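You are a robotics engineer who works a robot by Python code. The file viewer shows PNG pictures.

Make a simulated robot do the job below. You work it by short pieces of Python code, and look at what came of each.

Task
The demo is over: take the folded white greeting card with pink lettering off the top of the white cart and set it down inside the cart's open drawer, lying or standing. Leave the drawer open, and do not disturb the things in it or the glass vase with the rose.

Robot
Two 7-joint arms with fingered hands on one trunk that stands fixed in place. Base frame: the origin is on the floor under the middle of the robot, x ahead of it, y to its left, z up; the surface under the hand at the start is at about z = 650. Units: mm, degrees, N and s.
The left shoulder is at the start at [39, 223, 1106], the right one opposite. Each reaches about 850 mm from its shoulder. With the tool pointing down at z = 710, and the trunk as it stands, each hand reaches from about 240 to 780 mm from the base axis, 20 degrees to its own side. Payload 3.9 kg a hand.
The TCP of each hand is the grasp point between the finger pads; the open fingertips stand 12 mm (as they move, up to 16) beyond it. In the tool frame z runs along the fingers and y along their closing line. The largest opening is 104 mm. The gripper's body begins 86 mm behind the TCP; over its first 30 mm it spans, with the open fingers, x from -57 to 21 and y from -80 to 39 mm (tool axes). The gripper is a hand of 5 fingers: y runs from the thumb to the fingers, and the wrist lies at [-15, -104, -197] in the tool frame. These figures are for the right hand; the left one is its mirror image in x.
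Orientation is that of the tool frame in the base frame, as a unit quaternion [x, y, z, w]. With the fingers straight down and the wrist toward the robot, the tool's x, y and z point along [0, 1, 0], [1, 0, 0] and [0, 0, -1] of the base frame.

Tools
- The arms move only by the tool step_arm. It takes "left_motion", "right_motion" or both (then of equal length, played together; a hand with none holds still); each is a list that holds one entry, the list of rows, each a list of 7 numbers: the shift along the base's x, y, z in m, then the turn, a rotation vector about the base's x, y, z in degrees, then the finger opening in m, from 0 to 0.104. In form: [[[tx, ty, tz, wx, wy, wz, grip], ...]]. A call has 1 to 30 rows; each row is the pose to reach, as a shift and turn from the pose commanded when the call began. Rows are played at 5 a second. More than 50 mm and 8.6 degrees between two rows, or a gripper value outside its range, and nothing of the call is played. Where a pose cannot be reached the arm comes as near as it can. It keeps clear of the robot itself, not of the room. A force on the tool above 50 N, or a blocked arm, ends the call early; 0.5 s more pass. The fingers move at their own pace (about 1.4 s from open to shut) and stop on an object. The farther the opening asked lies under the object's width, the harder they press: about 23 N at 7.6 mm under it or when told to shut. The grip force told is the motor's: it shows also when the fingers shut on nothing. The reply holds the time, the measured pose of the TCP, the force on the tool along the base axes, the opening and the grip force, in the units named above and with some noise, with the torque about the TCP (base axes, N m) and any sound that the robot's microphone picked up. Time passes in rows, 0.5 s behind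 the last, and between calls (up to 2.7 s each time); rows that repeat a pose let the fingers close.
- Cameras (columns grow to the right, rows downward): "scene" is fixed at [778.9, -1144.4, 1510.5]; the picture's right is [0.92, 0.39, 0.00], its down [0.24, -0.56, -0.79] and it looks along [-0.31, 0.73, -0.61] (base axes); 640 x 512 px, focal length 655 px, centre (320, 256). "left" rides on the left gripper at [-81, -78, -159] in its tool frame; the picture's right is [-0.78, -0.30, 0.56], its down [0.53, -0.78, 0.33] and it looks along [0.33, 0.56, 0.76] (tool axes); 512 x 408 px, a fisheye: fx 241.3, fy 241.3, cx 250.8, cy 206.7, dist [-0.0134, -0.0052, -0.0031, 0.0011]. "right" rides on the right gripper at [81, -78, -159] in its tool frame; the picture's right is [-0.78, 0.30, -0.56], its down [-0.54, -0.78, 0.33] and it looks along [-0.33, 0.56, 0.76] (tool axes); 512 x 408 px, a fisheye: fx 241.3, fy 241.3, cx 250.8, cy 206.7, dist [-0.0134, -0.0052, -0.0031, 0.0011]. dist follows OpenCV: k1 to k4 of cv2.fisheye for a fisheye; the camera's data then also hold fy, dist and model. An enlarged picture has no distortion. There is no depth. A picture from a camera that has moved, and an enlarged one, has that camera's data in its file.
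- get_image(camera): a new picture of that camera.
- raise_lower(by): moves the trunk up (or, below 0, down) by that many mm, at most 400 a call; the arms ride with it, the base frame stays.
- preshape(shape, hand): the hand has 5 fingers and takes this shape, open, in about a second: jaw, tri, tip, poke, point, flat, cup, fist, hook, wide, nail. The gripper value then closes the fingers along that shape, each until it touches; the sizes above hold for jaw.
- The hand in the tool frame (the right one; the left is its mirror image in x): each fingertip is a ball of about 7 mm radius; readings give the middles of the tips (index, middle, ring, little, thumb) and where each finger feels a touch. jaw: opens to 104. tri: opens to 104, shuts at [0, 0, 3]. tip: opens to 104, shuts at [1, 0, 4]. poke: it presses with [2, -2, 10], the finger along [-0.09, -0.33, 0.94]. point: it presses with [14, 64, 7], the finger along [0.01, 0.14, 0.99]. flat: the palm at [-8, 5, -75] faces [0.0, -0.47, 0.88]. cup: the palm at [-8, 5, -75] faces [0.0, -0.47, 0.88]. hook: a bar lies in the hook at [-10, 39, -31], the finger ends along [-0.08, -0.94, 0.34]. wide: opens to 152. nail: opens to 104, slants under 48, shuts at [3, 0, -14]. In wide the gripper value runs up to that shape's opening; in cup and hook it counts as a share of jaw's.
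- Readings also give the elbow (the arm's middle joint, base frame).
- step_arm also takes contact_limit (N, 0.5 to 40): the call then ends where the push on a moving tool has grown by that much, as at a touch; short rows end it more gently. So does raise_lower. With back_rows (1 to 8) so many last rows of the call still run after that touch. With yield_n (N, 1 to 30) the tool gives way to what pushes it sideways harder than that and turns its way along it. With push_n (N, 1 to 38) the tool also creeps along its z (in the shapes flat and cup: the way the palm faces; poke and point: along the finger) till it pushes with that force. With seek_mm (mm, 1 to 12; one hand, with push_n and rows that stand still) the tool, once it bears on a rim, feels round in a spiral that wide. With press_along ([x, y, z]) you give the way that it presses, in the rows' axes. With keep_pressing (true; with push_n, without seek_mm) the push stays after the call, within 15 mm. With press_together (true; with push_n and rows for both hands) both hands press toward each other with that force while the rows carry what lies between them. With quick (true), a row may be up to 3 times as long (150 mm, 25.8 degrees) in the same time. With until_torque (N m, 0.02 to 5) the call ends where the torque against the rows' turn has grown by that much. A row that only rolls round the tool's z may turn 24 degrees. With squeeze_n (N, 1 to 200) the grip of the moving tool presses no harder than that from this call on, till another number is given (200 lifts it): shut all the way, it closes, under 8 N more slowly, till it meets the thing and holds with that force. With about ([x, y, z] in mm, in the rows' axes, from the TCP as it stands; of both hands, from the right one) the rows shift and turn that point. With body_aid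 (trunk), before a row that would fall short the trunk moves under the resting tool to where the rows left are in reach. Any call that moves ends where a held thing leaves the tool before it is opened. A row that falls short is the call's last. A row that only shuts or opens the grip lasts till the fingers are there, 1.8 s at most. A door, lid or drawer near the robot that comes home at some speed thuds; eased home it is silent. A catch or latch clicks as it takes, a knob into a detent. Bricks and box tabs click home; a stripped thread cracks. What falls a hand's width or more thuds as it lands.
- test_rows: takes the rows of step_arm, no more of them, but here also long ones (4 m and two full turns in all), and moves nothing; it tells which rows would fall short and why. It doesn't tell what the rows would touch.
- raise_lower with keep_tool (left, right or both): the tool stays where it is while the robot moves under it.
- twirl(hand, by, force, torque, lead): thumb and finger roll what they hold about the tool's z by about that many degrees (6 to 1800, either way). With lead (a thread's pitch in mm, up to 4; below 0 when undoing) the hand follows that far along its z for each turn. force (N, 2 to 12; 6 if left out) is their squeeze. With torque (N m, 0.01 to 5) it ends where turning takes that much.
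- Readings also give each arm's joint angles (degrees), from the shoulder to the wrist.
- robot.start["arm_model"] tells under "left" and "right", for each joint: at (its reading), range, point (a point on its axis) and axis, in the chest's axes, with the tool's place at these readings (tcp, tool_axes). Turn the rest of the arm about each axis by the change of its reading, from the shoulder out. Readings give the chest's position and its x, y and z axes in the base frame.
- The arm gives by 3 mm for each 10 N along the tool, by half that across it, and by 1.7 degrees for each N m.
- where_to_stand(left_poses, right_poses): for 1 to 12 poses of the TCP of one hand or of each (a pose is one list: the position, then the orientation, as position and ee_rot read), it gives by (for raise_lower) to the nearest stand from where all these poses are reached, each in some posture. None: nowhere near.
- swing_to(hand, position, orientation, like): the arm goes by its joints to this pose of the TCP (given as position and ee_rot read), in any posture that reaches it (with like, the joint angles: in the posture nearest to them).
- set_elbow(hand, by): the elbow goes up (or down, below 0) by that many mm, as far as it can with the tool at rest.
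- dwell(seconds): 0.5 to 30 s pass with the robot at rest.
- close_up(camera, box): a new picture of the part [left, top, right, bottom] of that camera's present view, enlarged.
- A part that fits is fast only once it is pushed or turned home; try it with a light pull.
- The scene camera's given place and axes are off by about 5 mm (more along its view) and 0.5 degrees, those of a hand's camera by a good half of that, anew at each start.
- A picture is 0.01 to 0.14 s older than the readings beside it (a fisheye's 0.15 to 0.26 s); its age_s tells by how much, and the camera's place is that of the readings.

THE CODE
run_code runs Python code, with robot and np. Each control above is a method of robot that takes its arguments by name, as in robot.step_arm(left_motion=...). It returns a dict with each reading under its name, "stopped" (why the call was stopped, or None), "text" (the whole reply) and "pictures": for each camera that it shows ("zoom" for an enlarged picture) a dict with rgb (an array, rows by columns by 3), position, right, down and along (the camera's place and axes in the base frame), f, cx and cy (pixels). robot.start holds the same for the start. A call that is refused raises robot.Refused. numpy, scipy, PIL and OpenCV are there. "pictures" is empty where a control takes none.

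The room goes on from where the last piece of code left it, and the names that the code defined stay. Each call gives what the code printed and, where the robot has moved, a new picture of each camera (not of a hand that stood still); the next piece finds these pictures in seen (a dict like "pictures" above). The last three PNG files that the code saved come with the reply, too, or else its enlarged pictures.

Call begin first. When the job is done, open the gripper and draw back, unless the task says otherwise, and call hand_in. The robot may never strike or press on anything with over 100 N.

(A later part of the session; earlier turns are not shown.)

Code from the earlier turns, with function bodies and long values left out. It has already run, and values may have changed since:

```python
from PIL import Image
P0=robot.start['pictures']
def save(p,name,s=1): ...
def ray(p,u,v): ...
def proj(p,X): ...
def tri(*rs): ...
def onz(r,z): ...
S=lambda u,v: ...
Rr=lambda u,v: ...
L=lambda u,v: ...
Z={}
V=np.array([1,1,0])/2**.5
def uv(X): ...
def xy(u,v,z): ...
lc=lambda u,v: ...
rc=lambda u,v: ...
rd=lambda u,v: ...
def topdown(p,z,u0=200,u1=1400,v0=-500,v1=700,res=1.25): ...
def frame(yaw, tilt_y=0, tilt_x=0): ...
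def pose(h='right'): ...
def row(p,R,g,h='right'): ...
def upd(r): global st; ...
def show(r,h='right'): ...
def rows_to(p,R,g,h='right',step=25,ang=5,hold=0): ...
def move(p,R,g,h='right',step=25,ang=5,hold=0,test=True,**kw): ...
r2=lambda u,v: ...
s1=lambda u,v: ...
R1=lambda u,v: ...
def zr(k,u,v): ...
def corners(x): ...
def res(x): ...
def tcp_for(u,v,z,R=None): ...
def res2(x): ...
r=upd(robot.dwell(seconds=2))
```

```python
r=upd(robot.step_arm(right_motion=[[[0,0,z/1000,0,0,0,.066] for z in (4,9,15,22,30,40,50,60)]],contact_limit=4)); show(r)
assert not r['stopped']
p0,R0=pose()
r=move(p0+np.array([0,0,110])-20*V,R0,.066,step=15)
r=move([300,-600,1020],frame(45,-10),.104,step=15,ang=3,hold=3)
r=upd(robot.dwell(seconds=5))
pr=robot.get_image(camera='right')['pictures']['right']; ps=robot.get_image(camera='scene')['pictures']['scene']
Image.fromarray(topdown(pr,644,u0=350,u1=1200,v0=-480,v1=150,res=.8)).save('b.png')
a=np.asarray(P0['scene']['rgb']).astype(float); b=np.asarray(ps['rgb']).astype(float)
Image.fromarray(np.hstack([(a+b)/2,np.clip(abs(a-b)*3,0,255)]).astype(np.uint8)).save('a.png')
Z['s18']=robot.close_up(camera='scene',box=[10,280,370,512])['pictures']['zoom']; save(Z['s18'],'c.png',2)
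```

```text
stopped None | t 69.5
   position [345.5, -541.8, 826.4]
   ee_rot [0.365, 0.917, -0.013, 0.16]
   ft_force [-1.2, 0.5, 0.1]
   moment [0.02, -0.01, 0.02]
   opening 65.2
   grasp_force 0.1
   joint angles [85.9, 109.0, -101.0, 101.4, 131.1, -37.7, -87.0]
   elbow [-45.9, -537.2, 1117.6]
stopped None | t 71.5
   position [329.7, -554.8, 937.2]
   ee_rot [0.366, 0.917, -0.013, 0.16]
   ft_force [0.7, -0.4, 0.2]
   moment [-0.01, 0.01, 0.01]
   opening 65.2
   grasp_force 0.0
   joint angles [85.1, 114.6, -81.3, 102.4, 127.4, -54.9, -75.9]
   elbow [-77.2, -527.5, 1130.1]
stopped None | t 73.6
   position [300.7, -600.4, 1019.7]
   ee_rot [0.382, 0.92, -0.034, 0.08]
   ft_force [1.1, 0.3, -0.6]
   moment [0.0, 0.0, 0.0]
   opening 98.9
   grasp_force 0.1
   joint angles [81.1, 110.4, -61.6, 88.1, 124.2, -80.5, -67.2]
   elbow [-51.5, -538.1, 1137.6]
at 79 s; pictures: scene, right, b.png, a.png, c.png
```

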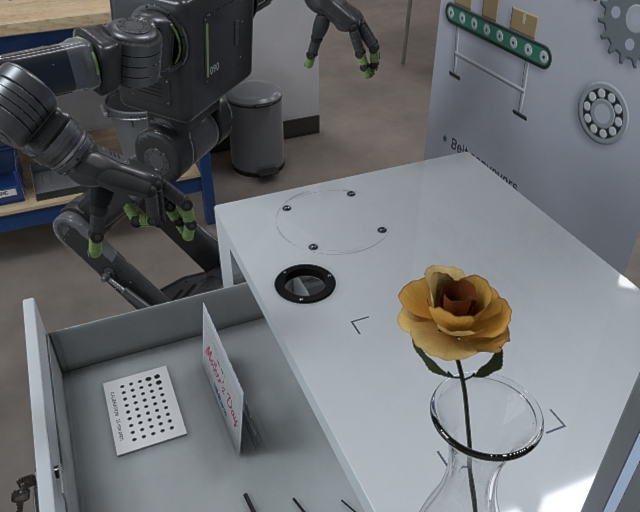

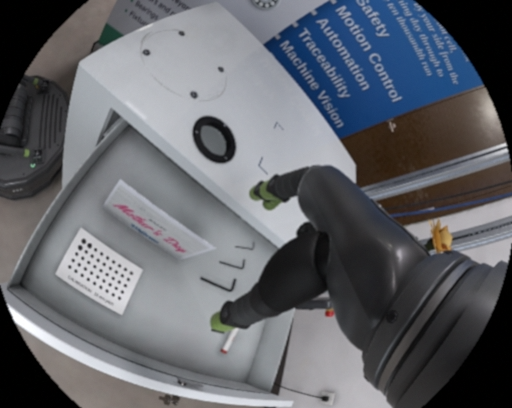

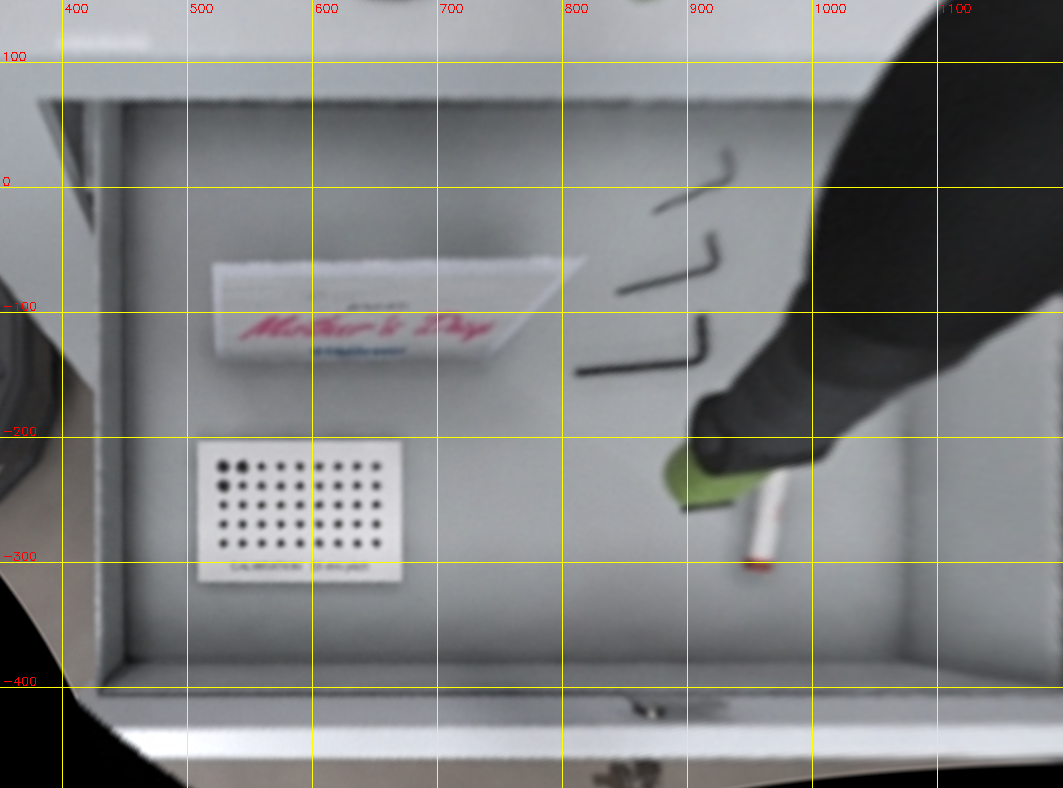

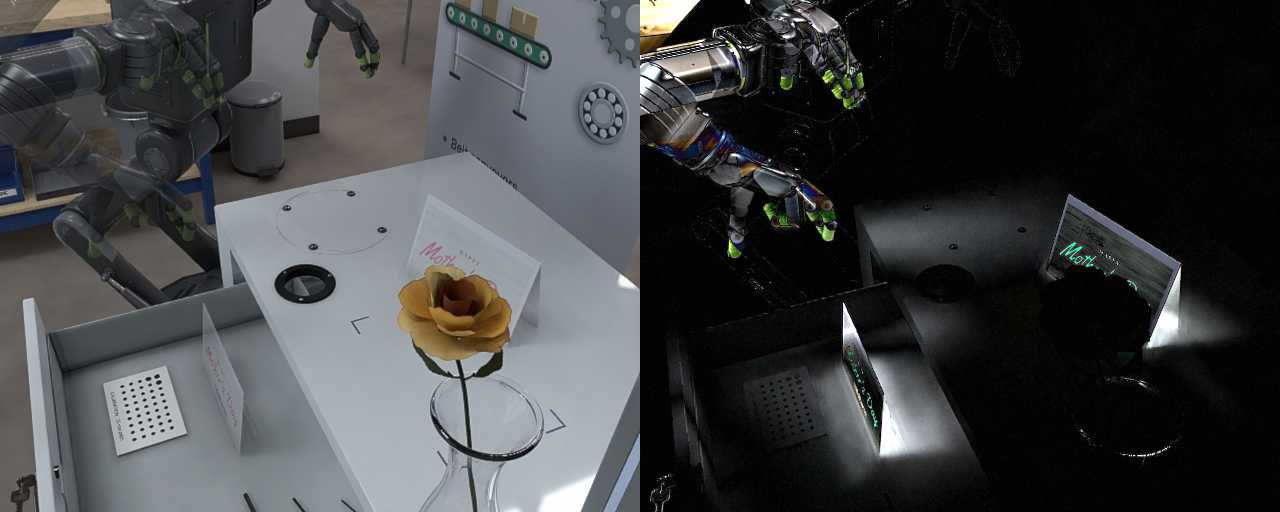

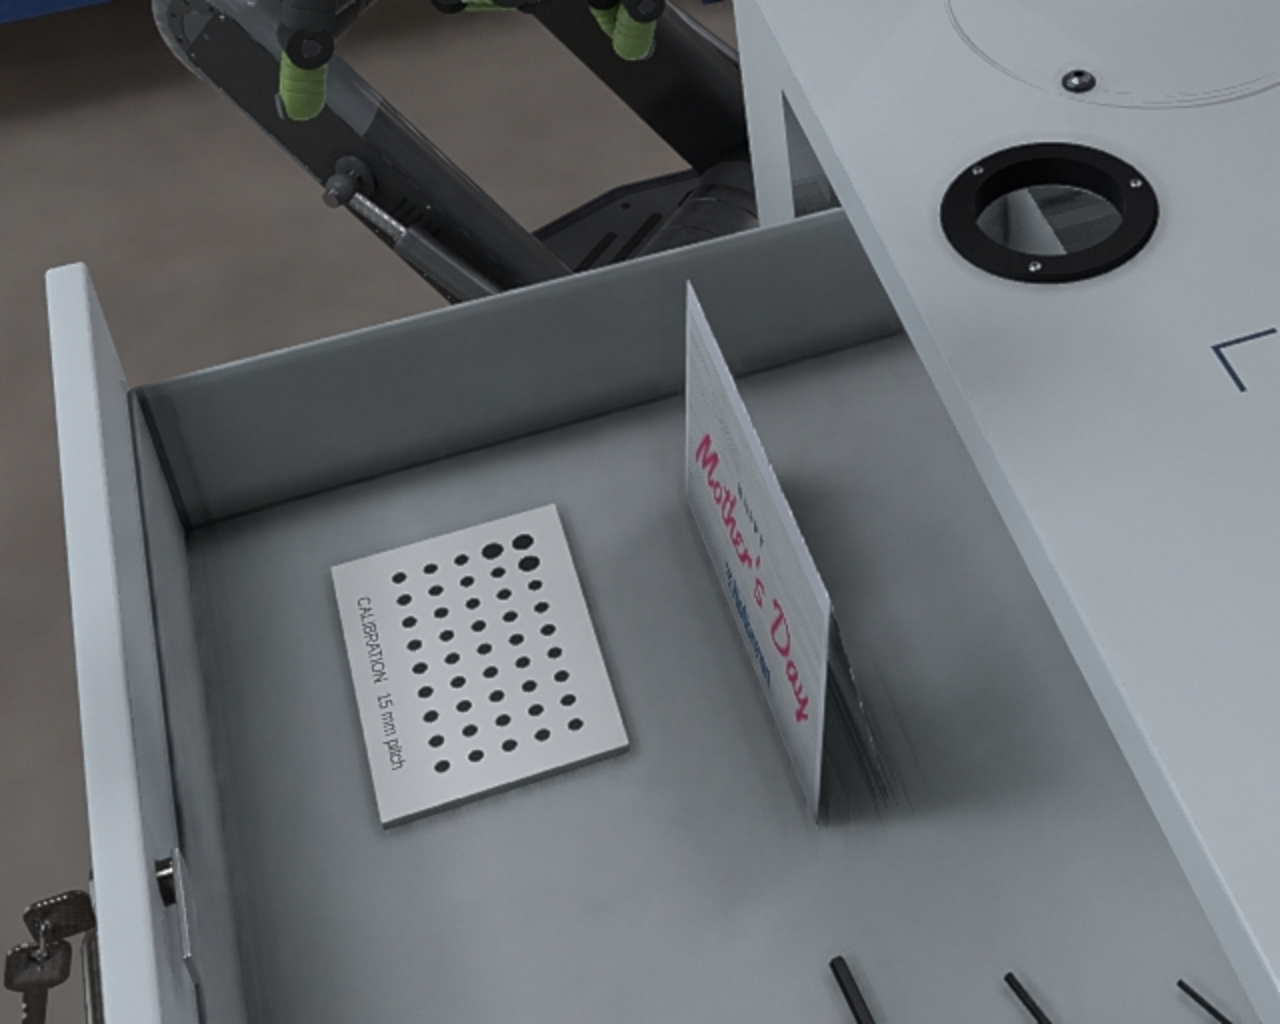

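Request:
hand_in()

```text
Handed in.
```

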